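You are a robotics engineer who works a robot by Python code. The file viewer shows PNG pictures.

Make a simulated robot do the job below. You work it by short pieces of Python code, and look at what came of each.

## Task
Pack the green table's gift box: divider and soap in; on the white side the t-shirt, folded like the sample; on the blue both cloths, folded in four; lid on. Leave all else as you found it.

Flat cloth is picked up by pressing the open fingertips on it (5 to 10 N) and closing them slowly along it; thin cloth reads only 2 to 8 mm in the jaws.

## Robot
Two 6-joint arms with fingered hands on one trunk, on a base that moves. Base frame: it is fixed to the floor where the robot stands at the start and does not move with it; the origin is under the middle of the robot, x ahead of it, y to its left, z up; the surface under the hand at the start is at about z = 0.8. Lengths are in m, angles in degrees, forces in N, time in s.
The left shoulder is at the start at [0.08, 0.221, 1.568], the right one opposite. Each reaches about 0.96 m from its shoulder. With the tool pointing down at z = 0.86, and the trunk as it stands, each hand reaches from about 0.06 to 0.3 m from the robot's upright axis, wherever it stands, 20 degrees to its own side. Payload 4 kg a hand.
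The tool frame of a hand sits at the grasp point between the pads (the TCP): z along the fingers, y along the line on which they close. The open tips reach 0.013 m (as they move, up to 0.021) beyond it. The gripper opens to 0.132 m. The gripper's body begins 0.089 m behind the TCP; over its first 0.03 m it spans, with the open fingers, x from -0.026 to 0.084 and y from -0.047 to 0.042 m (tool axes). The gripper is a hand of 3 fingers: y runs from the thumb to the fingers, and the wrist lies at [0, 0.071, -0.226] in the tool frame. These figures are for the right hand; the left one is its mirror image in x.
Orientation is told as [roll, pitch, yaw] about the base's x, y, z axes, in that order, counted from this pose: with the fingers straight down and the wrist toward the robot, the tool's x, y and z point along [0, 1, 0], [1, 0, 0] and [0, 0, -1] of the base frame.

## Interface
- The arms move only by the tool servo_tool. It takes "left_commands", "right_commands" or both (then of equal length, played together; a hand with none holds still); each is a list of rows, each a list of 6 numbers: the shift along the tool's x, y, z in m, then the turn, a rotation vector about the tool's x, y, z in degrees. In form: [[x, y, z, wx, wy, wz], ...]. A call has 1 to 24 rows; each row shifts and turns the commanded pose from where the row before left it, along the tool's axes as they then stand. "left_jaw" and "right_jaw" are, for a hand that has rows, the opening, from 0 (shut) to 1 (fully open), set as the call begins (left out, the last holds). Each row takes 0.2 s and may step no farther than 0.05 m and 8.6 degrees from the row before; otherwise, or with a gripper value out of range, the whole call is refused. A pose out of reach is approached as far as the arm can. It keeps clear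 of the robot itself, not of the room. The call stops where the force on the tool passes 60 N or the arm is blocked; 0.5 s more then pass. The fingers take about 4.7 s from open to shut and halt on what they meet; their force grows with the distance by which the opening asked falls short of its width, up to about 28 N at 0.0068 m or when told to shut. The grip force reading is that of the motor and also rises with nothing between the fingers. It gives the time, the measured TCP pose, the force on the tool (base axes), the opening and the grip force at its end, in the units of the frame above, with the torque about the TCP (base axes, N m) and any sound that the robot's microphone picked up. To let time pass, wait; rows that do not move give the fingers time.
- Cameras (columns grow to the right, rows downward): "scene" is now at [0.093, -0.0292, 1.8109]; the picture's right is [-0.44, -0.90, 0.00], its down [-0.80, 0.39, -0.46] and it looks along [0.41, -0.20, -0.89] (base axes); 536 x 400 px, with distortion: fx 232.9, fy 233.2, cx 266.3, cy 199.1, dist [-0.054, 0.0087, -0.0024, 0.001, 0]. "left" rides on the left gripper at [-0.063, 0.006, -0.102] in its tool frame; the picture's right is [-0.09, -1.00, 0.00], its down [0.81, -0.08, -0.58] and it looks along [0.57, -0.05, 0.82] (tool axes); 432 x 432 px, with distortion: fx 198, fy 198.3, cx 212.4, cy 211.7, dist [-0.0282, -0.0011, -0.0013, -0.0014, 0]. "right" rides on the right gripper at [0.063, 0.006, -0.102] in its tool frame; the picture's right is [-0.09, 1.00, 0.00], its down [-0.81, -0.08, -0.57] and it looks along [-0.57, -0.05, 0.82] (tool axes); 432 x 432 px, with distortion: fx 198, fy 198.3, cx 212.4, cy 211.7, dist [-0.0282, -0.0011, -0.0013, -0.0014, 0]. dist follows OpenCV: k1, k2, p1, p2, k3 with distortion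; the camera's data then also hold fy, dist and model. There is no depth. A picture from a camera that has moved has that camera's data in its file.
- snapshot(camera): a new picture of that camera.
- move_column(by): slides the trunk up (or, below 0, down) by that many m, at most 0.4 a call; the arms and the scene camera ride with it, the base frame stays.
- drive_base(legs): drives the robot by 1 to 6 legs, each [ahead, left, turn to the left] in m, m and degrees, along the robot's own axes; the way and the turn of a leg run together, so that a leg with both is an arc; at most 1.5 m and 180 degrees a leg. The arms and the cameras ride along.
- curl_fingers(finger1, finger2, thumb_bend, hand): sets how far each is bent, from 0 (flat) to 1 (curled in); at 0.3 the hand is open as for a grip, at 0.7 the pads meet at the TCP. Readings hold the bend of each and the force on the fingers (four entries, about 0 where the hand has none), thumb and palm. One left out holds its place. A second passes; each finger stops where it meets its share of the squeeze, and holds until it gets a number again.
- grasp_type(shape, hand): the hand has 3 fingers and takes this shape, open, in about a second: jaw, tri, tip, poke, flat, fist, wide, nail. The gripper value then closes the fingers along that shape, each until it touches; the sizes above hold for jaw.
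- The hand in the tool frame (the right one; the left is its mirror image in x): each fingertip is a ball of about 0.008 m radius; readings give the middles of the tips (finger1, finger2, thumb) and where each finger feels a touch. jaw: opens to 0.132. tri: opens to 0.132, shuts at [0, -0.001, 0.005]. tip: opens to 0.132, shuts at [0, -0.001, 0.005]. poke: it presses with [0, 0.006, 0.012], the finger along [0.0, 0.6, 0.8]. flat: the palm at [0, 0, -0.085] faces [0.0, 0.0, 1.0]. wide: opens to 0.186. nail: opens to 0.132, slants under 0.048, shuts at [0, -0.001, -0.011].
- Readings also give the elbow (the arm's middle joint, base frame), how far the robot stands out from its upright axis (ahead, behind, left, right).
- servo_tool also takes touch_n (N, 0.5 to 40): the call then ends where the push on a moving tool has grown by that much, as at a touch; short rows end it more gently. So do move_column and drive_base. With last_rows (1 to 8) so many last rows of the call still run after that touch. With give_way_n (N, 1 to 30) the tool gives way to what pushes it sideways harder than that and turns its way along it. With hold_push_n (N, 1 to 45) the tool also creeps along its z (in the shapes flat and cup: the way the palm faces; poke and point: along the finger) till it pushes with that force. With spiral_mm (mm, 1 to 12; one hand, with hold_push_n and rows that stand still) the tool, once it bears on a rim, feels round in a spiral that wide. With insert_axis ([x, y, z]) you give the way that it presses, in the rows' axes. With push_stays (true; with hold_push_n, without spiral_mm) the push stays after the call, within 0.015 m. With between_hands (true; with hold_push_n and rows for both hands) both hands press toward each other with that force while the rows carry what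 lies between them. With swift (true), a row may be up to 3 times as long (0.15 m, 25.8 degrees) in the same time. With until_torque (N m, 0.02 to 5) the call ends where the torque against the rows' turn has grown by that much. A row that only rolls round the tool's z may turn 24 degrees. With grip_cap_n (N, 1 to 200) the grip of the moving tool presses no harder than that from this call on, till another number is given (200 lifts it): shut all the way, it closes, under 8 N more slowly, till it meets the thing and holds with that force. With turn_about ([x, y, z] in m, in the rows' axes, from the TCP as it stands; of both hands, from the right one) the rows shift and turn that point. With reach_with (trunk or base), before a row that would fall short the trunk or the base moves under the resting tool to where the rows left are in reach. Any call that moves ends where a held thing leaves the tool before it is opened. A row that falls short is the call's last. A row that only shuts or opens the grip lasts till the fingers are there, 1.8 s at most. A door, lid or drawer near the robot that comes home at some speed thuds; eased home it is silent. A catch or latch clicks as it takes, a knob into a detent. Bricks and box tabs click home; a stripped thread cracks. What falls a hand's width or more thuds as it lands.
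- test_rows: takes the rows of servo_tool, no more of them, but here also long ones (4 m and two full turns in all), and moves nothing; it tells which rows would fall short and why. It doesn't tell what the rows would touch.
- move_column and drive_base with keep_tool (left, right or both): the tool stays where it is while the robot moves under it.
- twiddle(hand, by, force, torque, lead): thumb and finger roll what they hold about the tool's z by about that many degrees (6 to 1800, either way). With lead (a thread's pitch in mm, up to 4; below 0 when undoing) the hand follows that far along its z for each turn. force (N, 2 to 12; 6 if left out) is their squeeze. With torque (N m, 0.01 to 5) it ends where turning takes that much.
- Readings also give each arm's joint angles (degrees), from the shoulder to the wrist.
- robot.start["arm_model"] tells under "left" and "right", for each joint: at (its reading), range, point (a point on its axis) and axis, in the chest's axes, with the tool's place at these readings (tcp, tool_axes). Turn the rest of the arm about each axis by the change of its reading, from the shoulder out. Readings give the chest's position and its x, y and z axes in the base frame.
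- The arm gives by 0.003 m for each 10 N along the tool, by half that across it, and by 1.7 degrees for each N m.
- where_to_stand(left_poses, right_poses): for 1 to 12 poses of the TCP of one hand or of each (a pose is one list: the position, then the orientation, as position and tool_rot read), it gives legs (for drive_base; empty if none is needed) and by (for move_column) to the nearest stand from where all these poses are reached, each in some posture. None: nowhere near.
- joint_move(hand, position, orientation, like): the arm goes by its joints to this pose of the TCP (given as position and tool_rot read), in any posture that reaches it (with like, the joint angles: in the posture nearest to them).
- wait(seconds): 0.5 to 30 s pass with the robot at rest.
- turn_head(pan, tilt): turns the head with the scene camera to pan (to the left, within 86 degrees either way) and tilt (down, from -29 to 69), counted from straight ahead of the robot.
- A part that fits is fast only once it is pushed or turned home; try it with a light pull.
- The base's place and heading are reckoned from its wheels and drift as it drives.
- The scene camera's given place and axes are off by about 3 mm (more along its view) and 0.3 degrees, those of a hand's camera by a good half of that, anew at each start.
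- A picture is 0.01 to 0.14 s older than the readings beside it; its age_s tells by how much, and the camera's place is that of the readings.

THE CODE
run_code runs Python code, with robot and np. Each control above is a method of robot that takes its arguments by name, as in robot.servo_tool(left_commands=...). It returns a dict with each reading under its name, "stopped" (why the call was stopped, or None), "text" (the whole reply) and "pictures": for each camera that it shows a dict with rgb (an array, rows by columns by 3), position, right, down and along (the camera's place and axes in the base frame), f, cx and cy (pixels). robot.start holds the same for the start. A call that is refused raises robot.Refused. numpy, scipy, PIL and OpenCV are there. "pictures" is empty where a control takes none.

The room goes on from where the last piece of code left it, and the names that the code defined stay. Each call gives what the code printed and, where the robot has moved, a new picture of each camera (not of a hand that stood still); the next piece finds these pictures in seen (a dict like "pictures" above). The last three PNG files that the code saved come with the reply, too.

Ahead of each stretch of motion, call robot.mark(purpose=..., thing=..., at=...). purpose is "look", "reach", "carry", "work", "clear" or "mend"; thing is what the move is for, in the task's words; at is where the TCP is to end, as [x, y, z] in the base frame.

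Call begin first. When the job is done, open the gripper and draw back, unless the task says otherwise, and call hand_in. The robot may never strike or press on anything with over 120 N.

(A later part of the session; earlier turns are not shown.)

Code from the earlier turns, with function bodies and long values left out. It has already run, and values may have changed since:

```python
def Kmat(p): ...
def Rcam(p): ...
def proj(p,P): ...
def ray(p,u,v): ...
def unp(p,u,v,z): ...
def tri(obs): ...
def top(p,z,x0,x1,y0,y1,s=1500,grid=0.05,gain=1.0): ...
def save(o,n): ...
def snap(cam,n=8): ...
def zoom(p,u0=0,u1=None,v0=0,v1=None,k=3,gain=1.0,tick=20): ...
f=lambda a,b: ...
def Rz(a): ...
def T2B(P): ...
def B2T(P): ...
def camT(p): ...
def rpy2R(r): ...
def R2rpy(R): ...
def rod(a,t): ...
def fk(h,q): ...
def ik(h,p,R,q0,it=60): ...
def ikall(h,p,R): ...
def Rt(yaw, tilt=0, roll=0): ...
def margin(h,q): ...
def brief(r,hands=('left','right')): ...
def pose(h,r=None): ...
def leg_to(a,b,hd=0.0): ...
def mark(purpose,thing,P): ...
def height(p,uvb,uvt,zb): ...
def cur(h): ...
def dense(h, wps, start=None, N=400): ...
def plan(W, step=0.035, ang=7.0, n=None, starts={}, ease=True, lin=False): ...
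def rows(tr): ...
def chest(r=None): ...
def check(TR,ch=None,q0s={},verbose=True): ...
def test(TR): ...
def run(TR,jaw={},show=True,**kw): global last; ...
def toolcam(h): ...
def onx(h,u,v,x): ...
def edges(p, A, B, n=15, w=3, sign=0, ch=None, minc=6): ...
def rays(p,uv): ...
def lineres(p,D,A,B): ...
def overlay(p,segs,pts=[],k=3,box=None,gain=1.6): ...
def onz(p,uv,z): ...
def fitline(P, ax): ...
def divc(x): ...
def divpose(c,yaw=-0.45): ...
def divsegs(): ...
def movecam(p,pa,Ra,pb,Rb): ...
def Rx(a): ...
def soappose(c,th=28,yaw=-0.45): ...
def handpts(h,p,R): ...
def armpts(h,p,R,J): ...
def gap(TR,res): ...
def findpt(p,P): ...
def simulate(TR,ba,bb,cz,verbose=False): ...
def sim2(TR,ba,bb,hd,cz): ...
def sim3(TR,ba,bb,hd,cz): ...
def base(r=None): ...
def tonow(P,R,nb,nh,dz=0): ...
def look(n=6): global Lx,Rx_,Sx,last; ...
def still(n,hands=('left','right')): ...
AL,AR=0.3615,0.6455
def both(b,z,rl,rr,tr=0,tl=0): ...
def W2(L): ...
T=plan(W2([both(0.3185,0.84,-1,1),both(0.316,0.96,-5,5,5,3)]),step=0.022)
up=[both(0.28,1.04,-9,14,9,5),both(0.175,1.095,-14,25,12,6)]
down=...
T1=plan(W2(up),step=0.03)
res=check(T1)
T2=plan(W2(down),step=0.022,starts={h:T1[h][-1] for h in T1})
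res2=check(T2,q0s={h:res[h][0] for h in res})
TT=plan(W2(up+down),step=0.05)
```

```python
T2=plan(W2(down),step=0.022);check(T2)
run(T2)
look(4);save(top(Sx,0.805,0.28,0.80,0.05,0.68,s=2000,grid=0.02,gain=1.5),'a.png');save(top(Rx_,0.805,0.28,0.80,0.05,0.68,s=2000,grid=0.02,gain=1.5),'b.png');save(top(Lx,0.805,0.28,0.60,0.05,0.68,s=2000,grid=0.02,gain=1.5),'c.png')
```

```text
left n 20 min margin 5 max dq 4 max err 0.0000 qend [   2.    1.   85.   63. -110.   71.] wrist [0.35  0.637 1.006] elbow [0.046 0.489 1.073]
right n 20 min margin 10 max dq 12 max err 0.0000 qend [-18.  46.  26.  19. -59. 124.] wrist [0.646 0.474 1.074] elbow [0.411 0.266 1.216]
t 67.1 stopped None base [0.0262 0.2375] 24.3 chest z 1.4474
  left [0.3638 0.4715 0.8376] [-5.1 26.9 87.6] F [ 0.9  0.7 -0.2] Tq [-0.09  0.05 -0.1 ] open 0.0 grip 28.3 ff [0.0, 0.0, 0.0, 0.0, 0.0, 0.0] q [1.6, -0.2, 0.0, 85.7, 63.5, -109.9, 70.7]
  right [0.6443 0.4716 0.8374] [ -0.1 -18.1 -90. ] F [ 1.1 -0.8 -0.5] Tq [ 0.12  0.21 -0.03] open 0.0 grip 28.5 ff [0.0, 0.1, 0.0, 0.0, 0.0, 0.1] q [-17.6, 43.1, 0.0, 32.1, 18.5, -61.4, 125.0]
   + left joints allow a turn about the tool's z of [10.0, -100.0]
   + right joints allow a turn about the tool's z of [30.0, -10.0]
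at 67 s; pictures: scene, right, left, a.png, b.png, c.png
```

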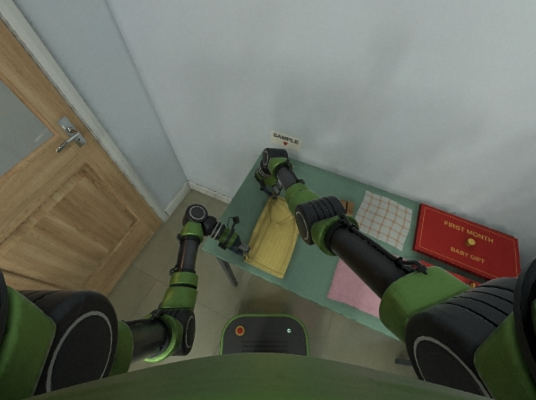

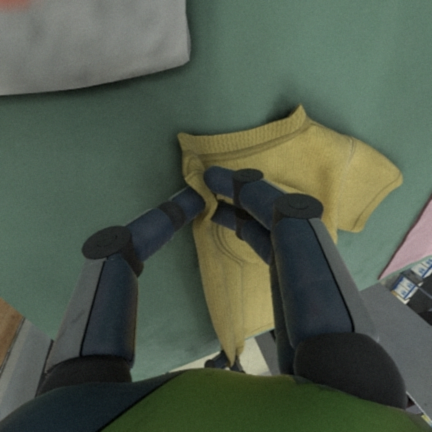

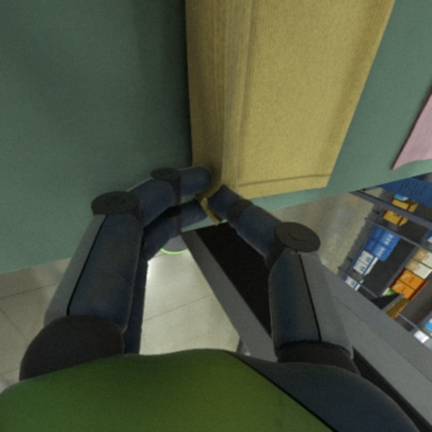

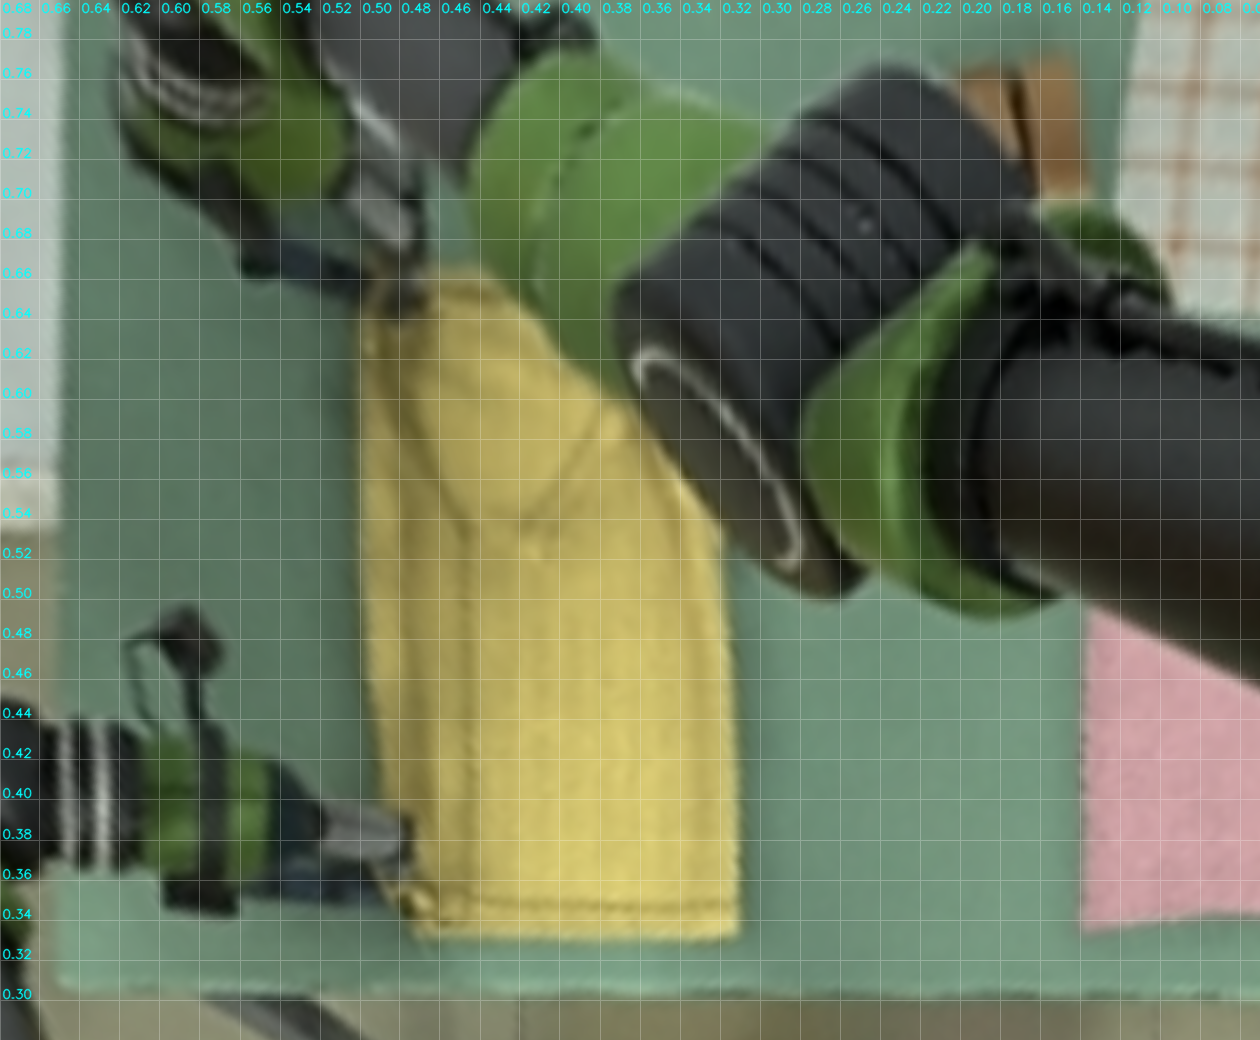

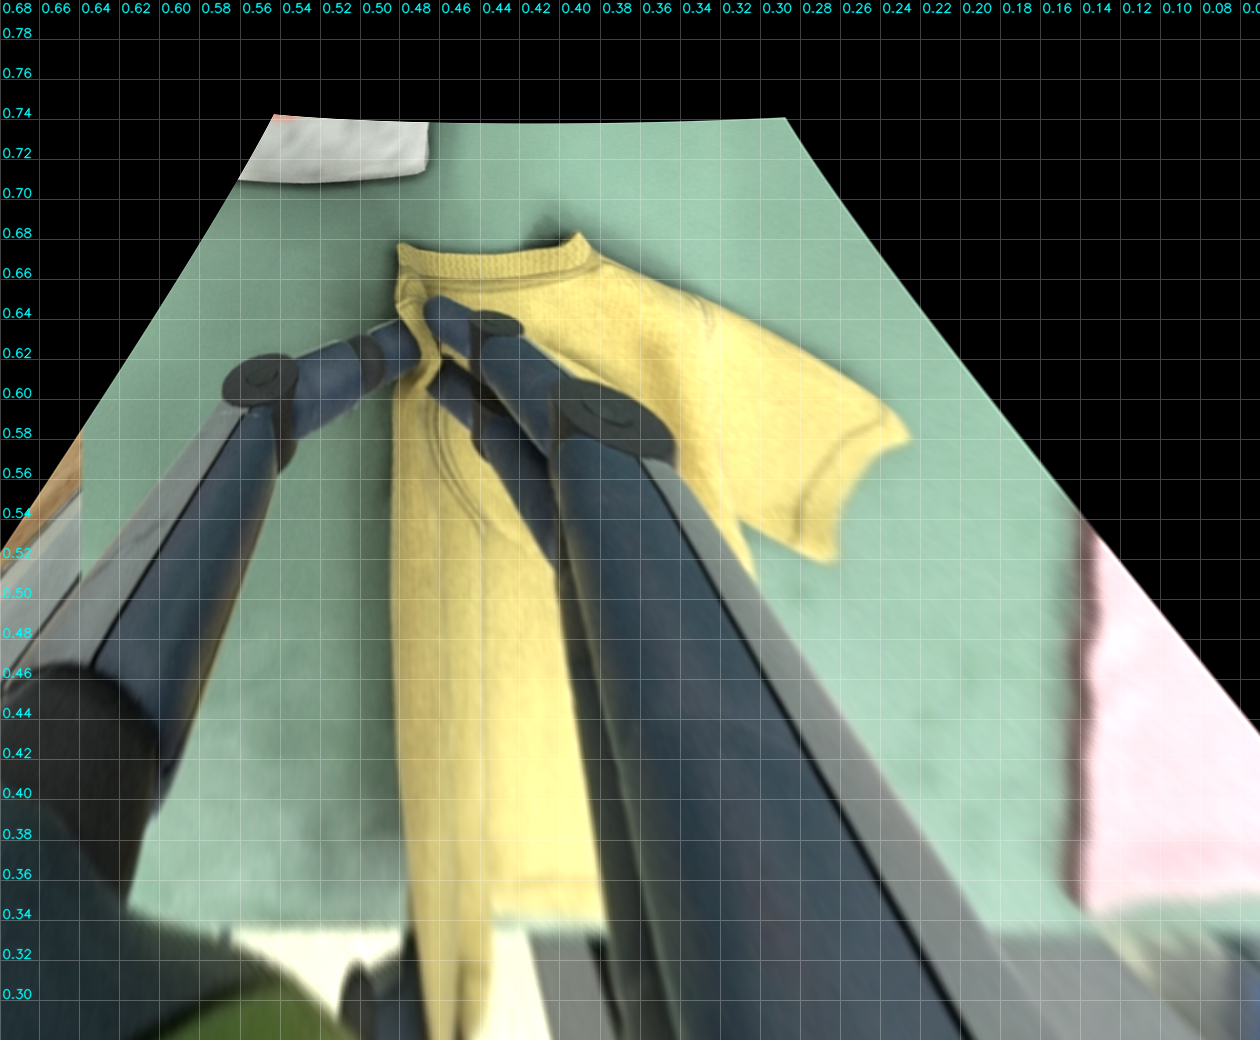

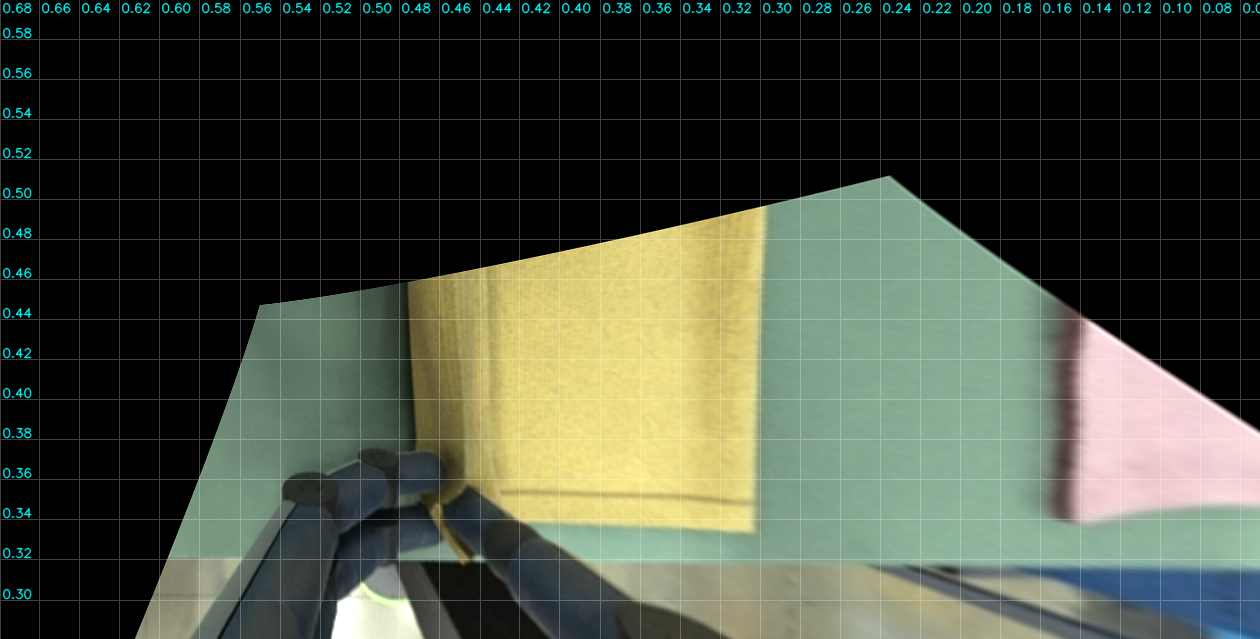

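```python
AL=0.363;AR=0.645
T=plan(W2([both(0.478,0.827,-27,-18,0,4)]),n=2);check(T)
run(T,show=False)
T=plan(W2([both(0.482,0.828,-27,-17,0,4),both(0.487,0.832,-26,-14,0,4)]),n=5,ease=False);check(T)
mark('clear','t-shirt',[AR,0.42,0.93])
run(T,jaw={'left':0.3,'right':0.3})
T=plan({'left':[([AL,0.485,0.87],Rt(90,4,-22)),([0.375,0.40,0.92],Rt(90,2,-10)),([0.38,0.34,0.92],Rt(90,0,-3))],
        'right':[([AR,0.483,0.87],Rt(-90,0,-10)),([0.635,0.38,0.92],Rt(-90,0,-3)),([0.61,0.29,0.92],Rt(-90,0,0))]},step=0.035)
res=check(T);print(gap(T,res))
run(T)
def views(z=0.805,box=(0.28,0.76,0.12,0.62),s=2400):
    look(4)
    save(top(Sx,z,*box,s=s,grid=0.02,gain=1.5),'a.png');save(top(Rx_,z,*box,s=s,grid=0.02,gain=1.5),'b.png');save(top(Lx,z,*box,s=s,grid=0.02,gain=1.5),'c.png')
views()
```

```text
left n 2 min margin 5 max dq 1 max err 0.0000 qend [   2.    1.   82.   63. -110.   69.] wrist [0.351 0.643 0.995] elbow [0.051 0.494 1.073]
right n 2 min margin 10 max dq 9 max err 0.0019 qend [-18.  52.  12.  21. -51. 121.] wrist [0.643 0.479 1.064] elbow [0.427 0.284 1.247]
left n 5 min margin 4 max dq 0 max err 0.0000 qend [   3.    1.   83.   62. -111.   69.] wrist [0.351 0.649 1.003] elbow [0.052 0.495 1.073]
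right n 5 min margin 10 max dq 6 max err 0.0034 qend [-17.  46.  25.  24. -55. 121.] wrist [0.645 0.473 1.068] elbow [0.412 0.267 1.215]
t 70.3 stopped None base [0.0262 0.2375] 24.3 chest z 1.4474
  left [0.3632 0.4869 0.8316] [-4.3 25.8 88. ] F [ 0.2  0.3 -0.6] Tq [-0.1  -0.03 -0.06] open 0.041 grip 0.0 ff [0.1, 0.0, 0.0, 0.1, 0.0, 0.0] q [3.2, 0.9, 0.0, 84.0, 61.7, -110.9, 69.6]
  right [0.6438 0.4865 0.8333] [  0.  -14.  -89.9] F [ 0.  -1.3 -0.9] Tq [0.21 0.02 0.  ] open 0.0402 grip 0.0 ff [0.1, 0.0, 0.1, 0.1, 0.1, 0.0] q [-17.6, 42.9, 0.0, 31.8, 22.6, -58.6, 122.5]
   + left joints allow a turn about the tool's z of [0.0, -100.0]
   + right joints allow a turn about the tool's z of [30.0, -10.0]
left n 9 min margin 3 max dq 7 max err 0.0000 qend [-32.  -0. 108.  43. -98. 108.] wrist [0.38  0.422 1.142] elbow [0.046 0.468 1.072]
right n 9 min margin 25 max dq 12 max err 0.0000 qend [  5.  11.  96.  37. -90. 115.] wrist [0.61  0.219 1.146] elbow [0.291 0.106 1.086]
[0.153 0.154 0.155 0.15  0.143 0.135 0.128 0.119 0.11  0.105]
t 73.4 stopped None base [0.0262 0.2375] 24.3 chest z 1.4474
  left [0.3801 0.3402 0.9205] [ 0.2  3.2 90. ] F [ 0.1  0.  -0.5] Tq [-0.01  0.   -0.01] open 0.041 grip 0.0 ff [0.1, 0.0, 0.1, 0.0, 0.0, 0.0] q [-31.9, -0.5, 0.0, 108.7, 43.2, -98.2, 108.0]
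  right [0.6108 0.2891 0.919 ] [  0.1   0.  -89.9] F [ 0.4 -0.1 -0.7] Tq [0.04 0.07 0.01] open 0.0402 grip 0.1 ff [0.1, 0.0, 0.0, 0.0, 0.0, 0.0] q [4.6, 10.1, 0.0, 96.4, 37.3, -90.5, 115.1]
   + left joints allow a turn about the tool's z of [20.0, -60.0]
   + right joints allow a turn about the tool's z of [50.0, -40.0]
at 73 s; pictures: scene, right, left, a.png, b.png, c.png
```

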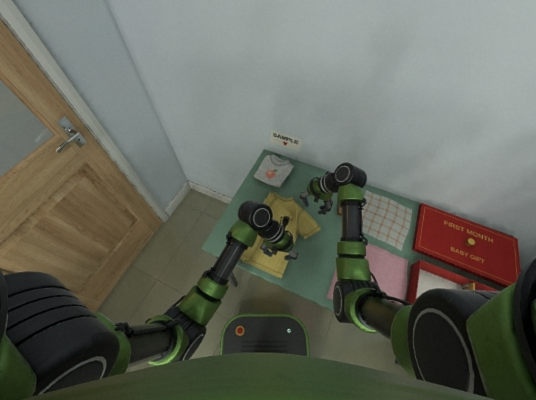

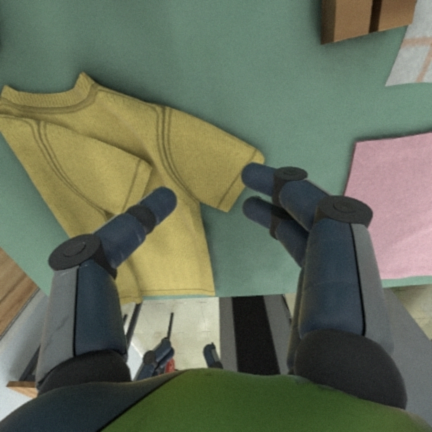

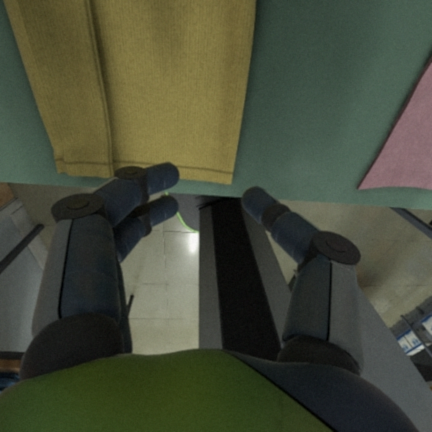

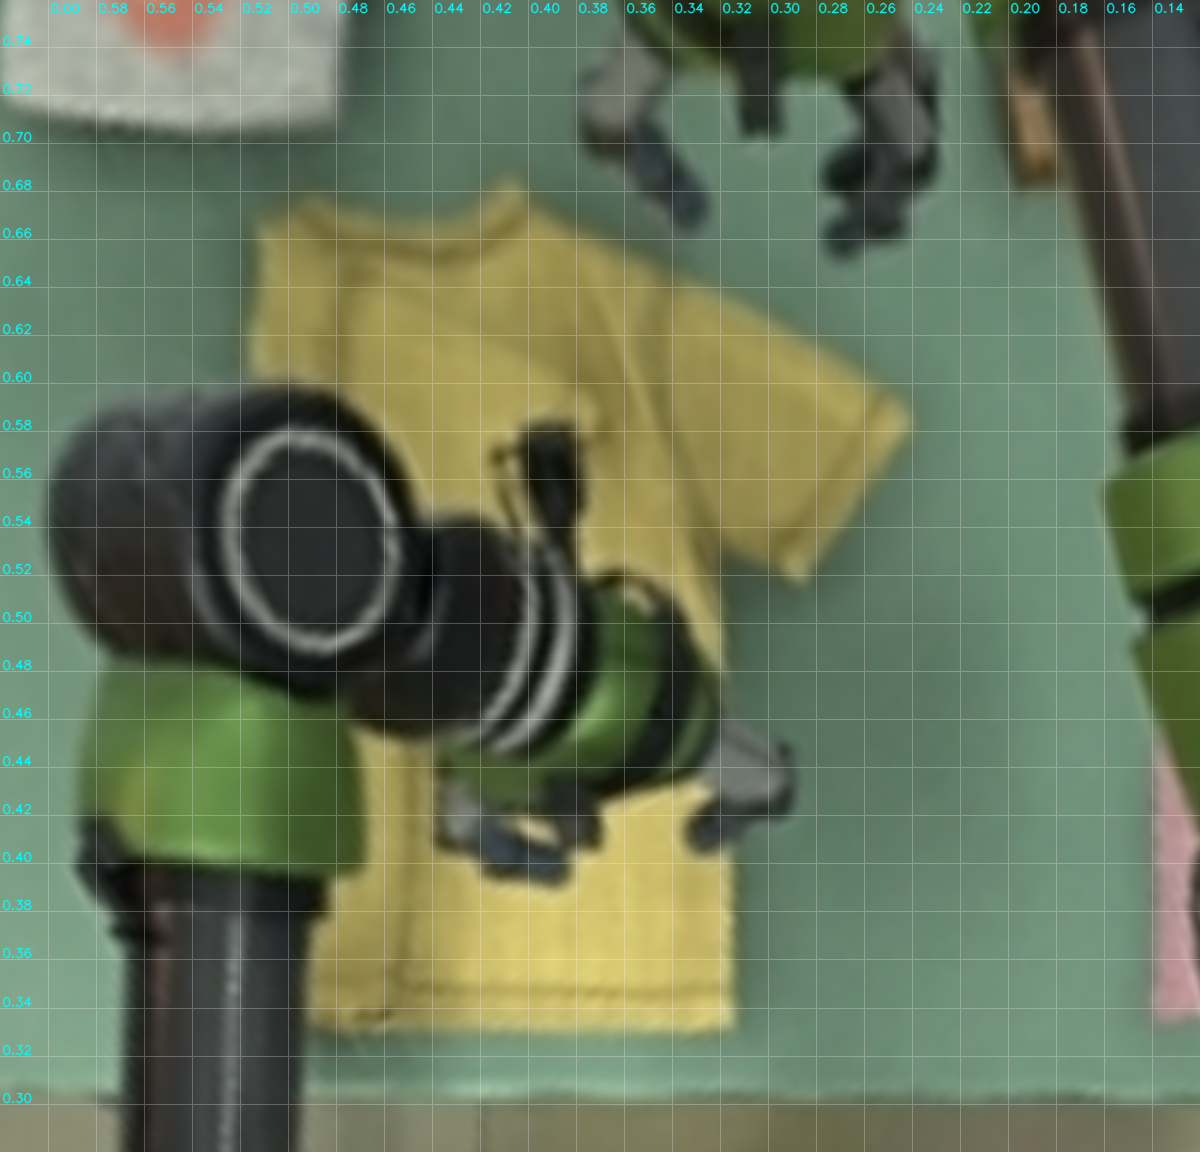

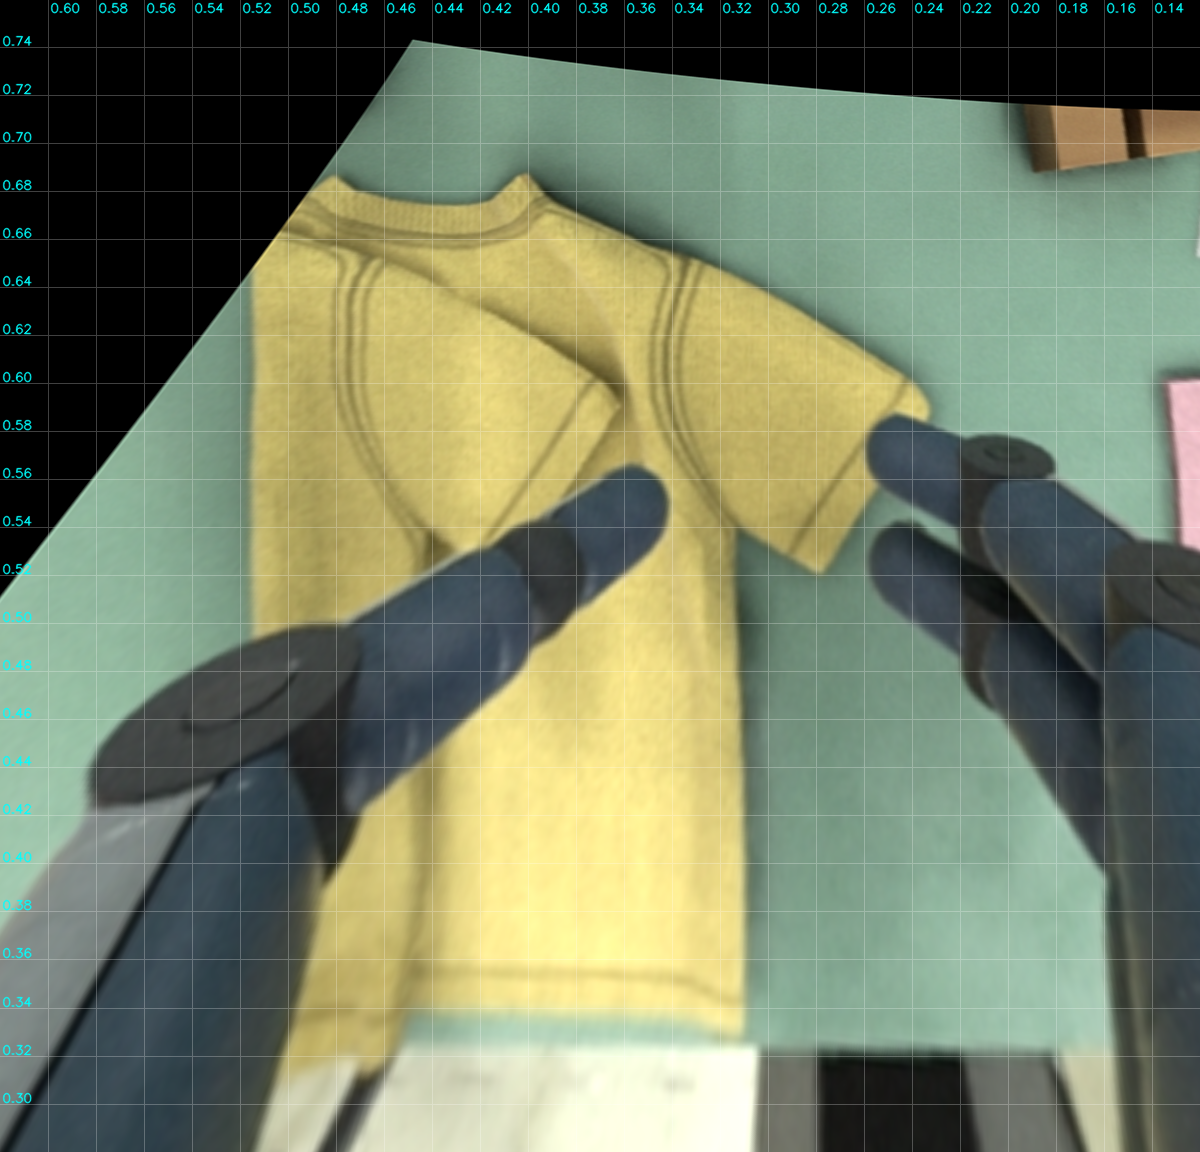

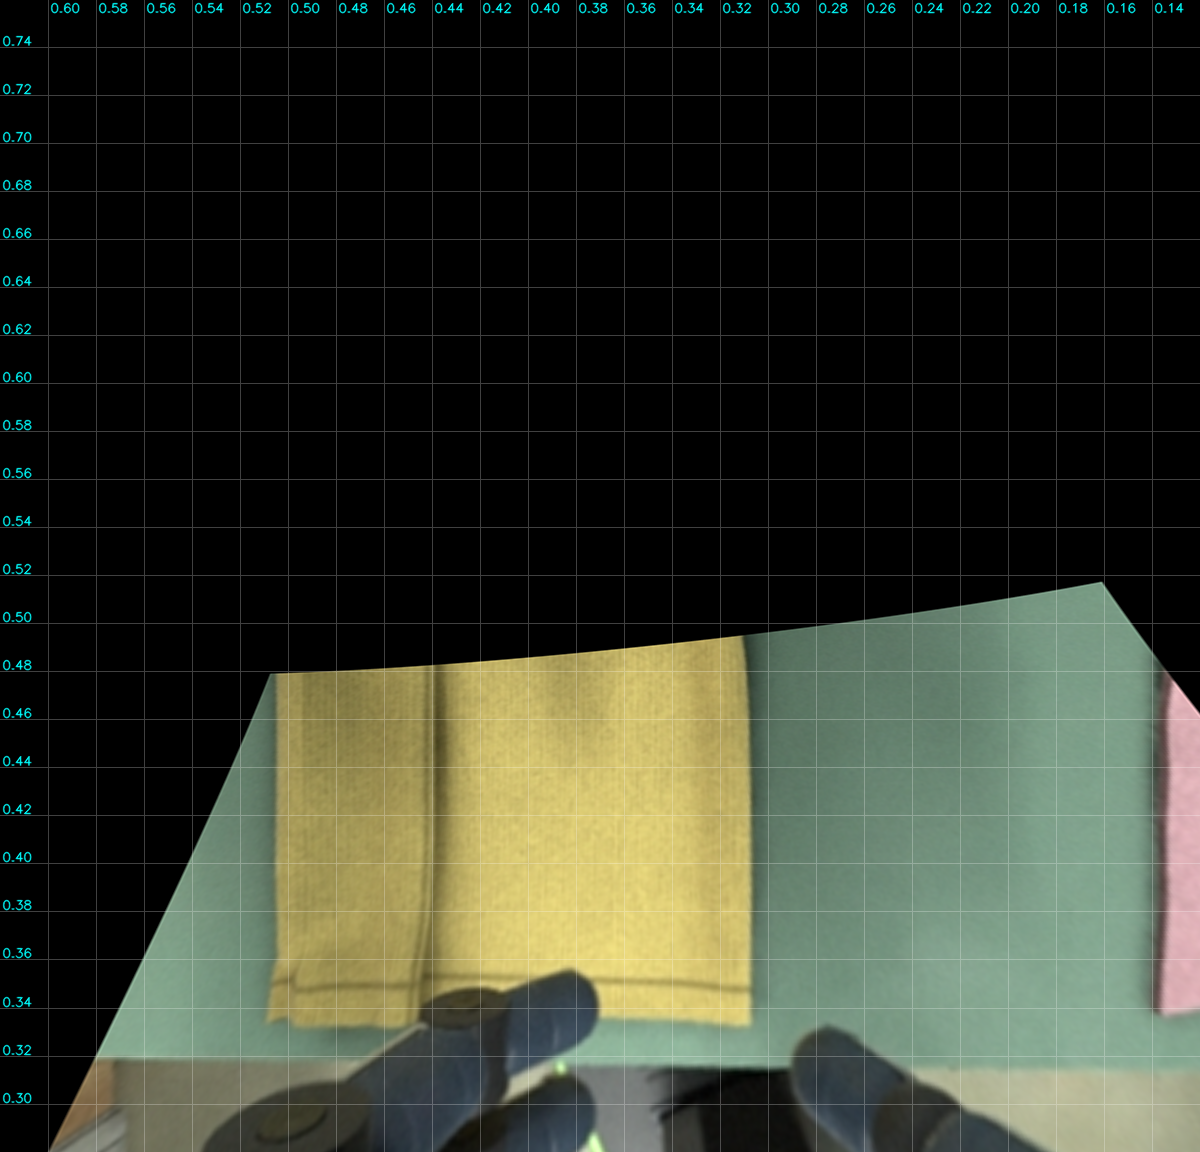

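```python
PL=np.array([0.357,0.334,0.8195]);PR=np.array([0.583,0.272,0.8195])
T=plan({'left':[(PL+[0.003,0,0.03],Rt(90,0,-1)),(PL,Rt(90,0,-1))],'right':[(PR+[0.003,0,0.03],Rt(-90,0,1)),(PR,Rt(-90,0,1))]},step=0.025)
res=check(T);print(gap(T,res))
mark('reach','t-shirt',PR)
run(T,jaw={'left':0.225,'right':0.225},show=False)
run(still(4),hold_push_n=7)
look(3);save(zoom(Rx_,60,380,60,330,k=3,gain=1.6),'b.png');save(zoom(Lx,60,380,60,330,k=3,gain=1.6),'c.png')
```

```text
left n 6 min margin 18 max dq 3 max err 0.0000 qend [-34.  -4.  96.  40. -85.  99.] wrist [0.357 0.409 1.044] elbow [0.019 0.47  1.071]
right n 6 min margin 26 max dq 3 max err 0.0000 qend [  6.   5.  86.  39. -79. 104.] wrist [0.583 0.197 1.044] elbow [0.257 0.091 1.078]
[0.106 0.106 0.105 0.105 0.105 0.105 0.105]
t 76.2 stopped None base [0.0262 0.2375] 24.3 chest z 1.4477
  left [0.3569 0.3343 0.8156] [-0.3  0.7 89.9] F [0.4 1.4 8.8] Tq [ 0.12  0.08 -0.01] open 0.0308 grip 0.0 ff [0.0, 0.0, 0.0, 0.1, 0.0, 0.0] q [-34.8, -4.6, 0.0, 95.9, 40.1, -83.8, 98.6]
  right [0.5827 0.2729 0.816 ] [  0.3   0.9 -89.9] F [-0.3 -1.2  8.7] Tq [-0.26  0.08  0.01] open 0.0304 grip 0.1 ff [0.0, 0.1, 0.1, 0.1, 0.1, 0.0] q [5.8, 4.7, 0.0, 85.6, 39.3, -78.2, 104.0]
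   + left_mean force [0.53, 0.97, 3.65]
   + right_mean force [-0.19, -0.38, 3.32]
   + left joints allow a turn about the tool's z of [50.0, -60.0]
   + right joints allow a turn about the tool's z of [50.0, -70.0]
at 76 s; pictures: scene, right, left, b.png, c.png
```

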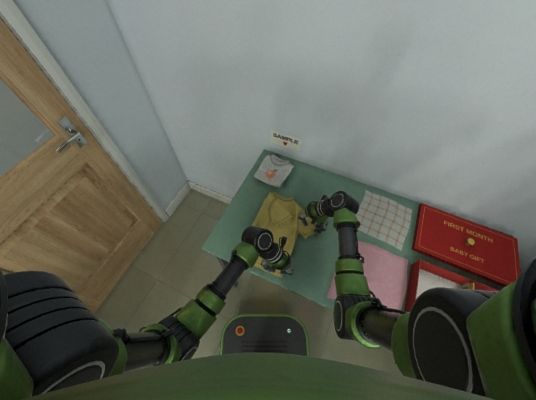

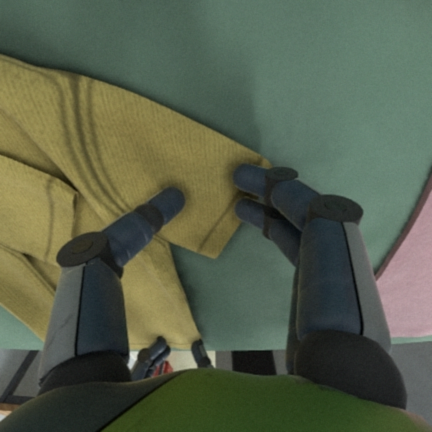

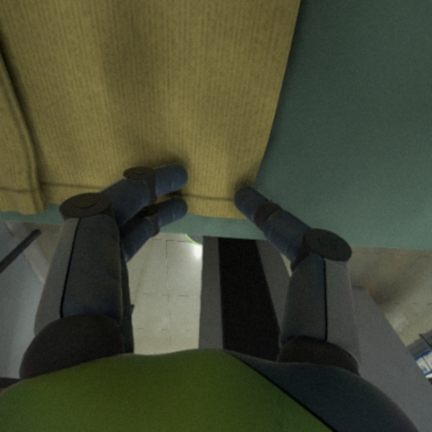

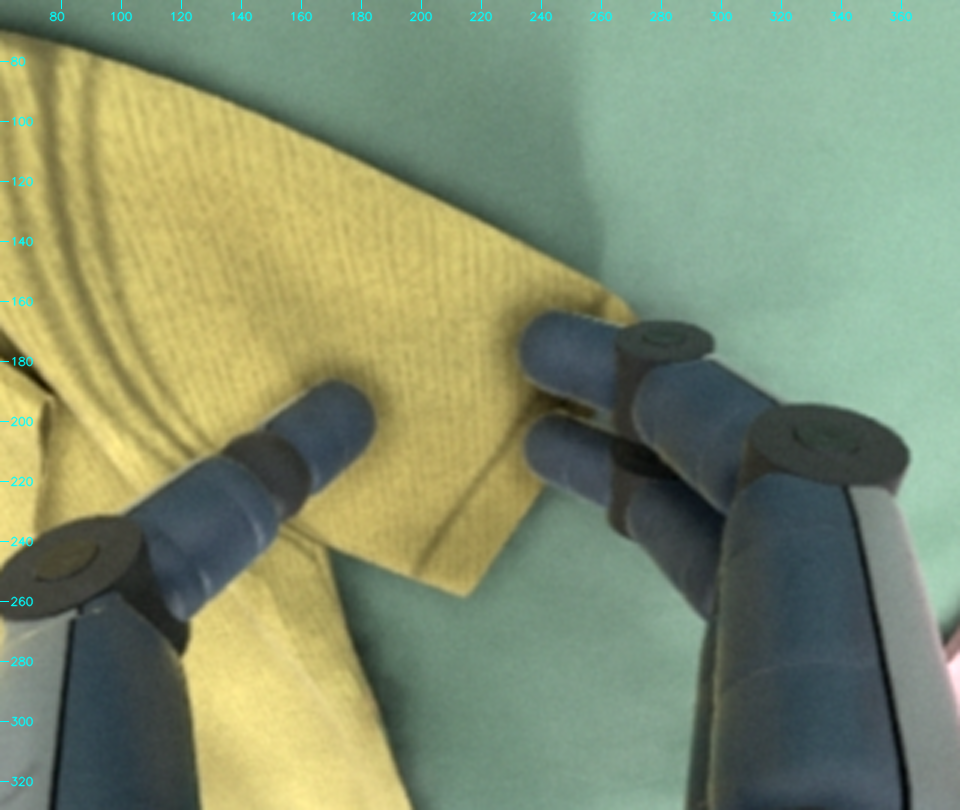

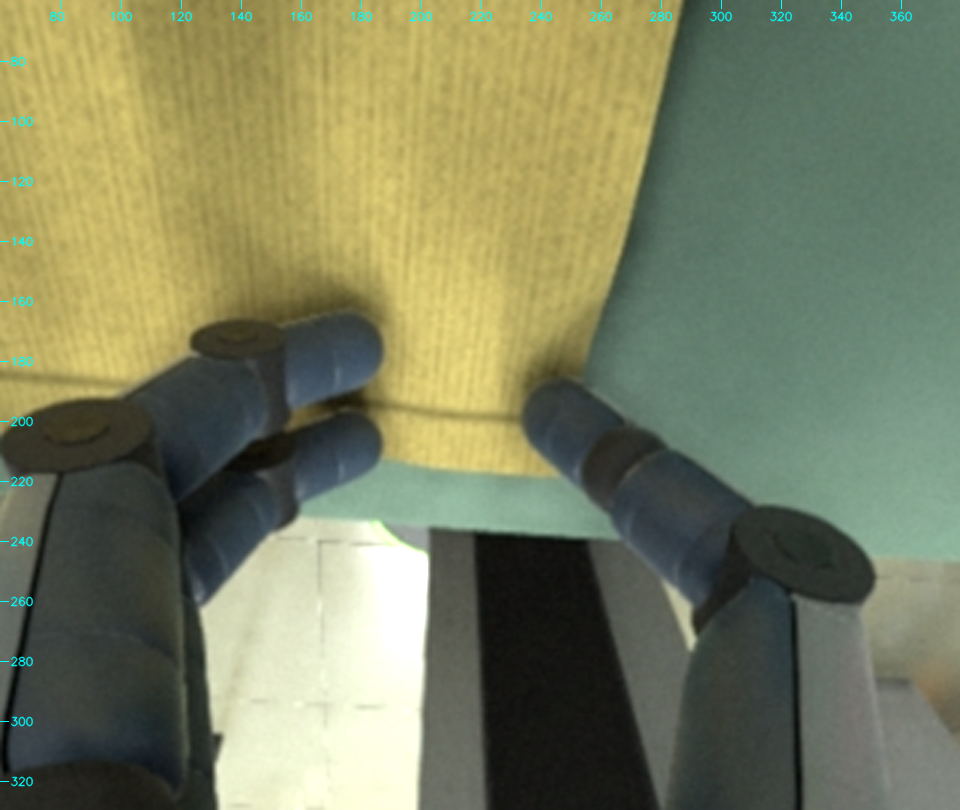

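```python
def pinch(shift,n=5,extra=3,push=7):
    T={}
    for h,d in shift.items():
        p,R=cur(h);T[h]=[(p+np.array(d)*min(i,n)/n,R) for i in range(n+extra+1)]
    return run(T,jaw={h:0 for h in shift},hold_push_n=push)
mark('work','t-shirt',[0.583,0.443,0.83])
pinch({'left':[0,0.013,0],'right':[0,0.013,0]})
look(3);save(zoom(Rx_,60,380,60,330,k=3,gain=1.6),'b.png');save(zoom(Lx,60,380,60,330,k=3,gain=1.6),'c.png')
```

```text
t 78.5 stopped None base [0.0262 0.2375] 24.3 chest z 1.4474
  left [0.3577 0.3467 0.8155] [-0.3  1.  89.9] F [0.4 0.1 5.1] Tq [-0.08 -0.    0.  ] open 0.0 grip 27.8 ff [0.1, 0.0, 0.1, 0.1, 0.1, 0.0] q [-32.6, -4.9, 0.0, 96.1, 40.5, -85.2, 96.9]
  right [0.5837 0.2867 0.816 ] [  0.2   1.1 -89.9] F [-0.6 -0.5  7. ] Tq [ 0.07 -0.01  0.  ] open 0.0 grip 28.1 ff [0.1, 0.0, 0.0, 0.0, 0.0, 0.1] q [4.2, 5.5, 0.0, 84.6, 39.3, -77.0, 105.2]
   + left_mean force [0.64, 0.86, 7.45]
   + right_mean force [-0.87, -0.9, 7.87]
   + left joints allow a turn about the tool's z of [50.0, -60.0]
   + right joints allow a turn about the tool's z of [50.0, -70.0]
at 79 s; pictures: scene, right, left, b.png, c.png
```

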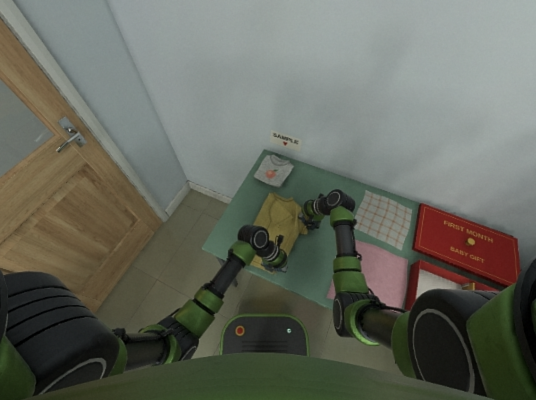

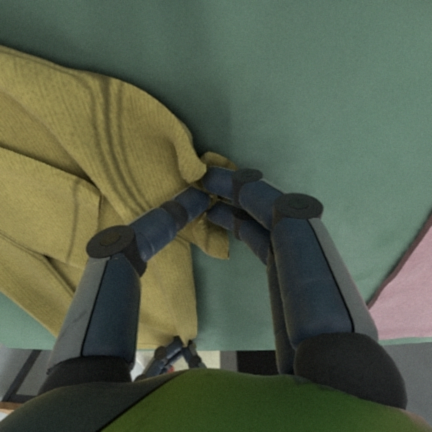

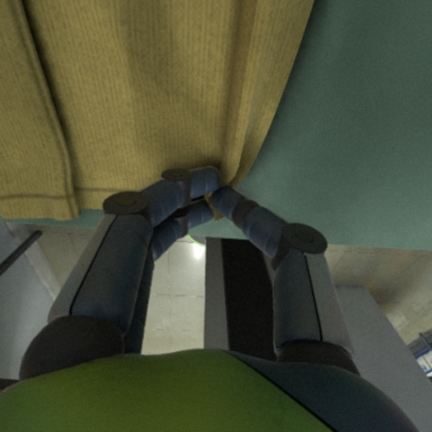

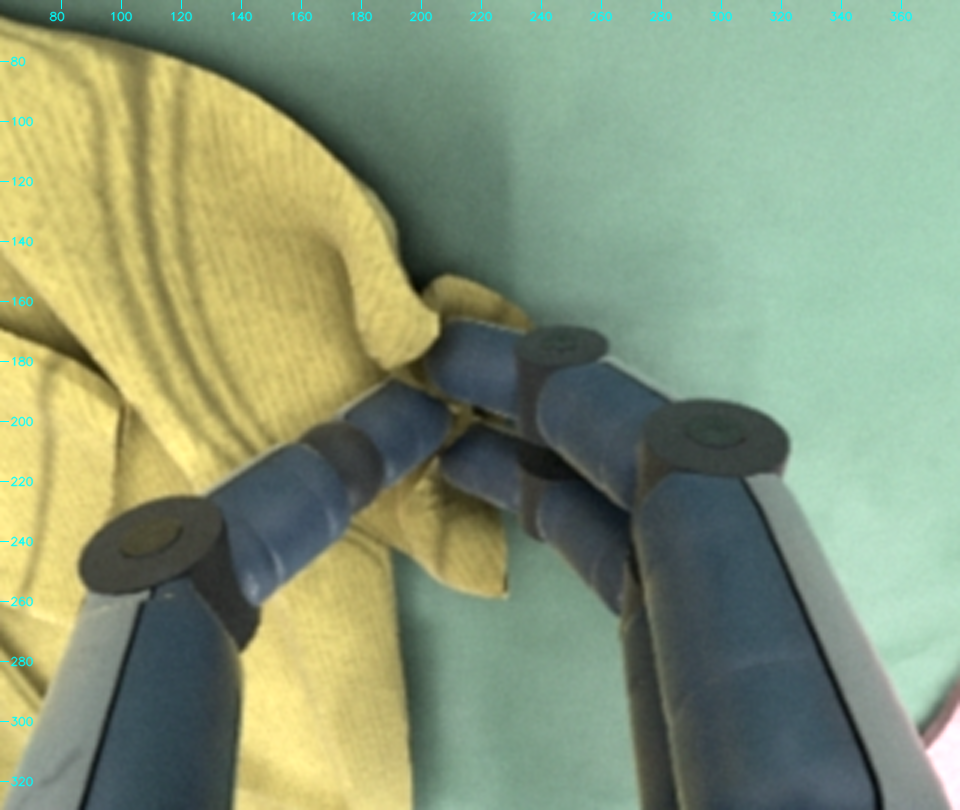

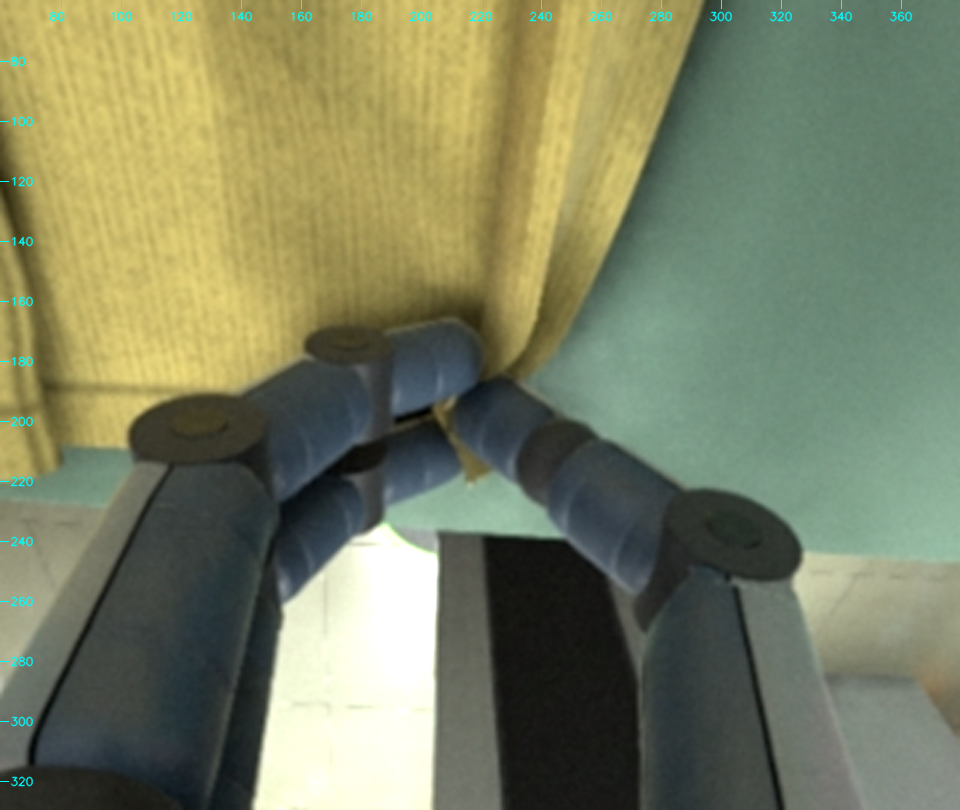

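```python
T=plan({'left':[([0.358,0.349,0.828],Rt(90,0,-4)),([0.358,0.358,0.839],Rt(90,1,-10)),([0.358,0.37,0.843],Rt(90,2,-16))],
        'right':[([0.583,0.298,0.85],Rt(-90,0,-2)),([0.583,0.33,0.876],Rt(-90,0,-8)),([0.583,0.365,0.883],Rt(-90,0,-13))]},step=0.018)
res=check(T);print(gap(T,res))
run(T)
look(3);save(zoom(Sx,220,350,170,300,k=8,gain=1.6),'a.png');save(zoom(Rx_,k=2,gain=1.6),'b.png');save(zoom(Lx,k=2,gain=1.6),'c.png')
```

```text
left n 8 min margin 21 max dq 3 max err 0.0000 qend [-19.  -6.  97.  56. -94.  87.] wrist [0.351 0.5   1.04 ] elbow [0.009 0.472 1.071]
right n 8 min margin 31 max dq 4 max err 0.0000 qend [-11.  16.  84.  22. -84. 126.] wrist [0.583 0.347 1.119] elbow [0.302 0.149 1.098]
[0.105 0.104 0.102 0.101 0.1   0.099 0.099 0.098 0.098]
t 80.8 stopped None base [0.0262 0.2375] 24.3 chest z 1.4474
  left [0.3565 0.3707 0.8409] [-1.9 15.7 89.6] F [ 0.7  0.1 -0.5] Tq [-0.04  0.02 -0.06] open 0.0 grip 28.0 ff [0.0, 0.1, 0.0, 0.1, 0.0, 0.0] q [-19.7, -6.5, 0.0, 97.7, 55.7, -93.2, 86.9]
  right [0.5818 0.3646 0.8798] [ -0.2 -12.9 -90. ] F [ 0.9 -0.3 -0.9] Tq [ 0.04  0.16 -0.01] open 0.0 grip 27.9 ff [0.0, 0.0, 0.0, 0.1, 0.0, 0.0] q [-11.2, 15.0, 0.0, 85.0, 22.0, -84.0, 126.2]
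   + left joints allow a turn about the tool's z of [40.0, -70.0]
   + right joints allow a turn about the tool's z of [40.0, -60.0]
at 81 s; pictures: scene, right, left, a.png, b.png, c.png
```

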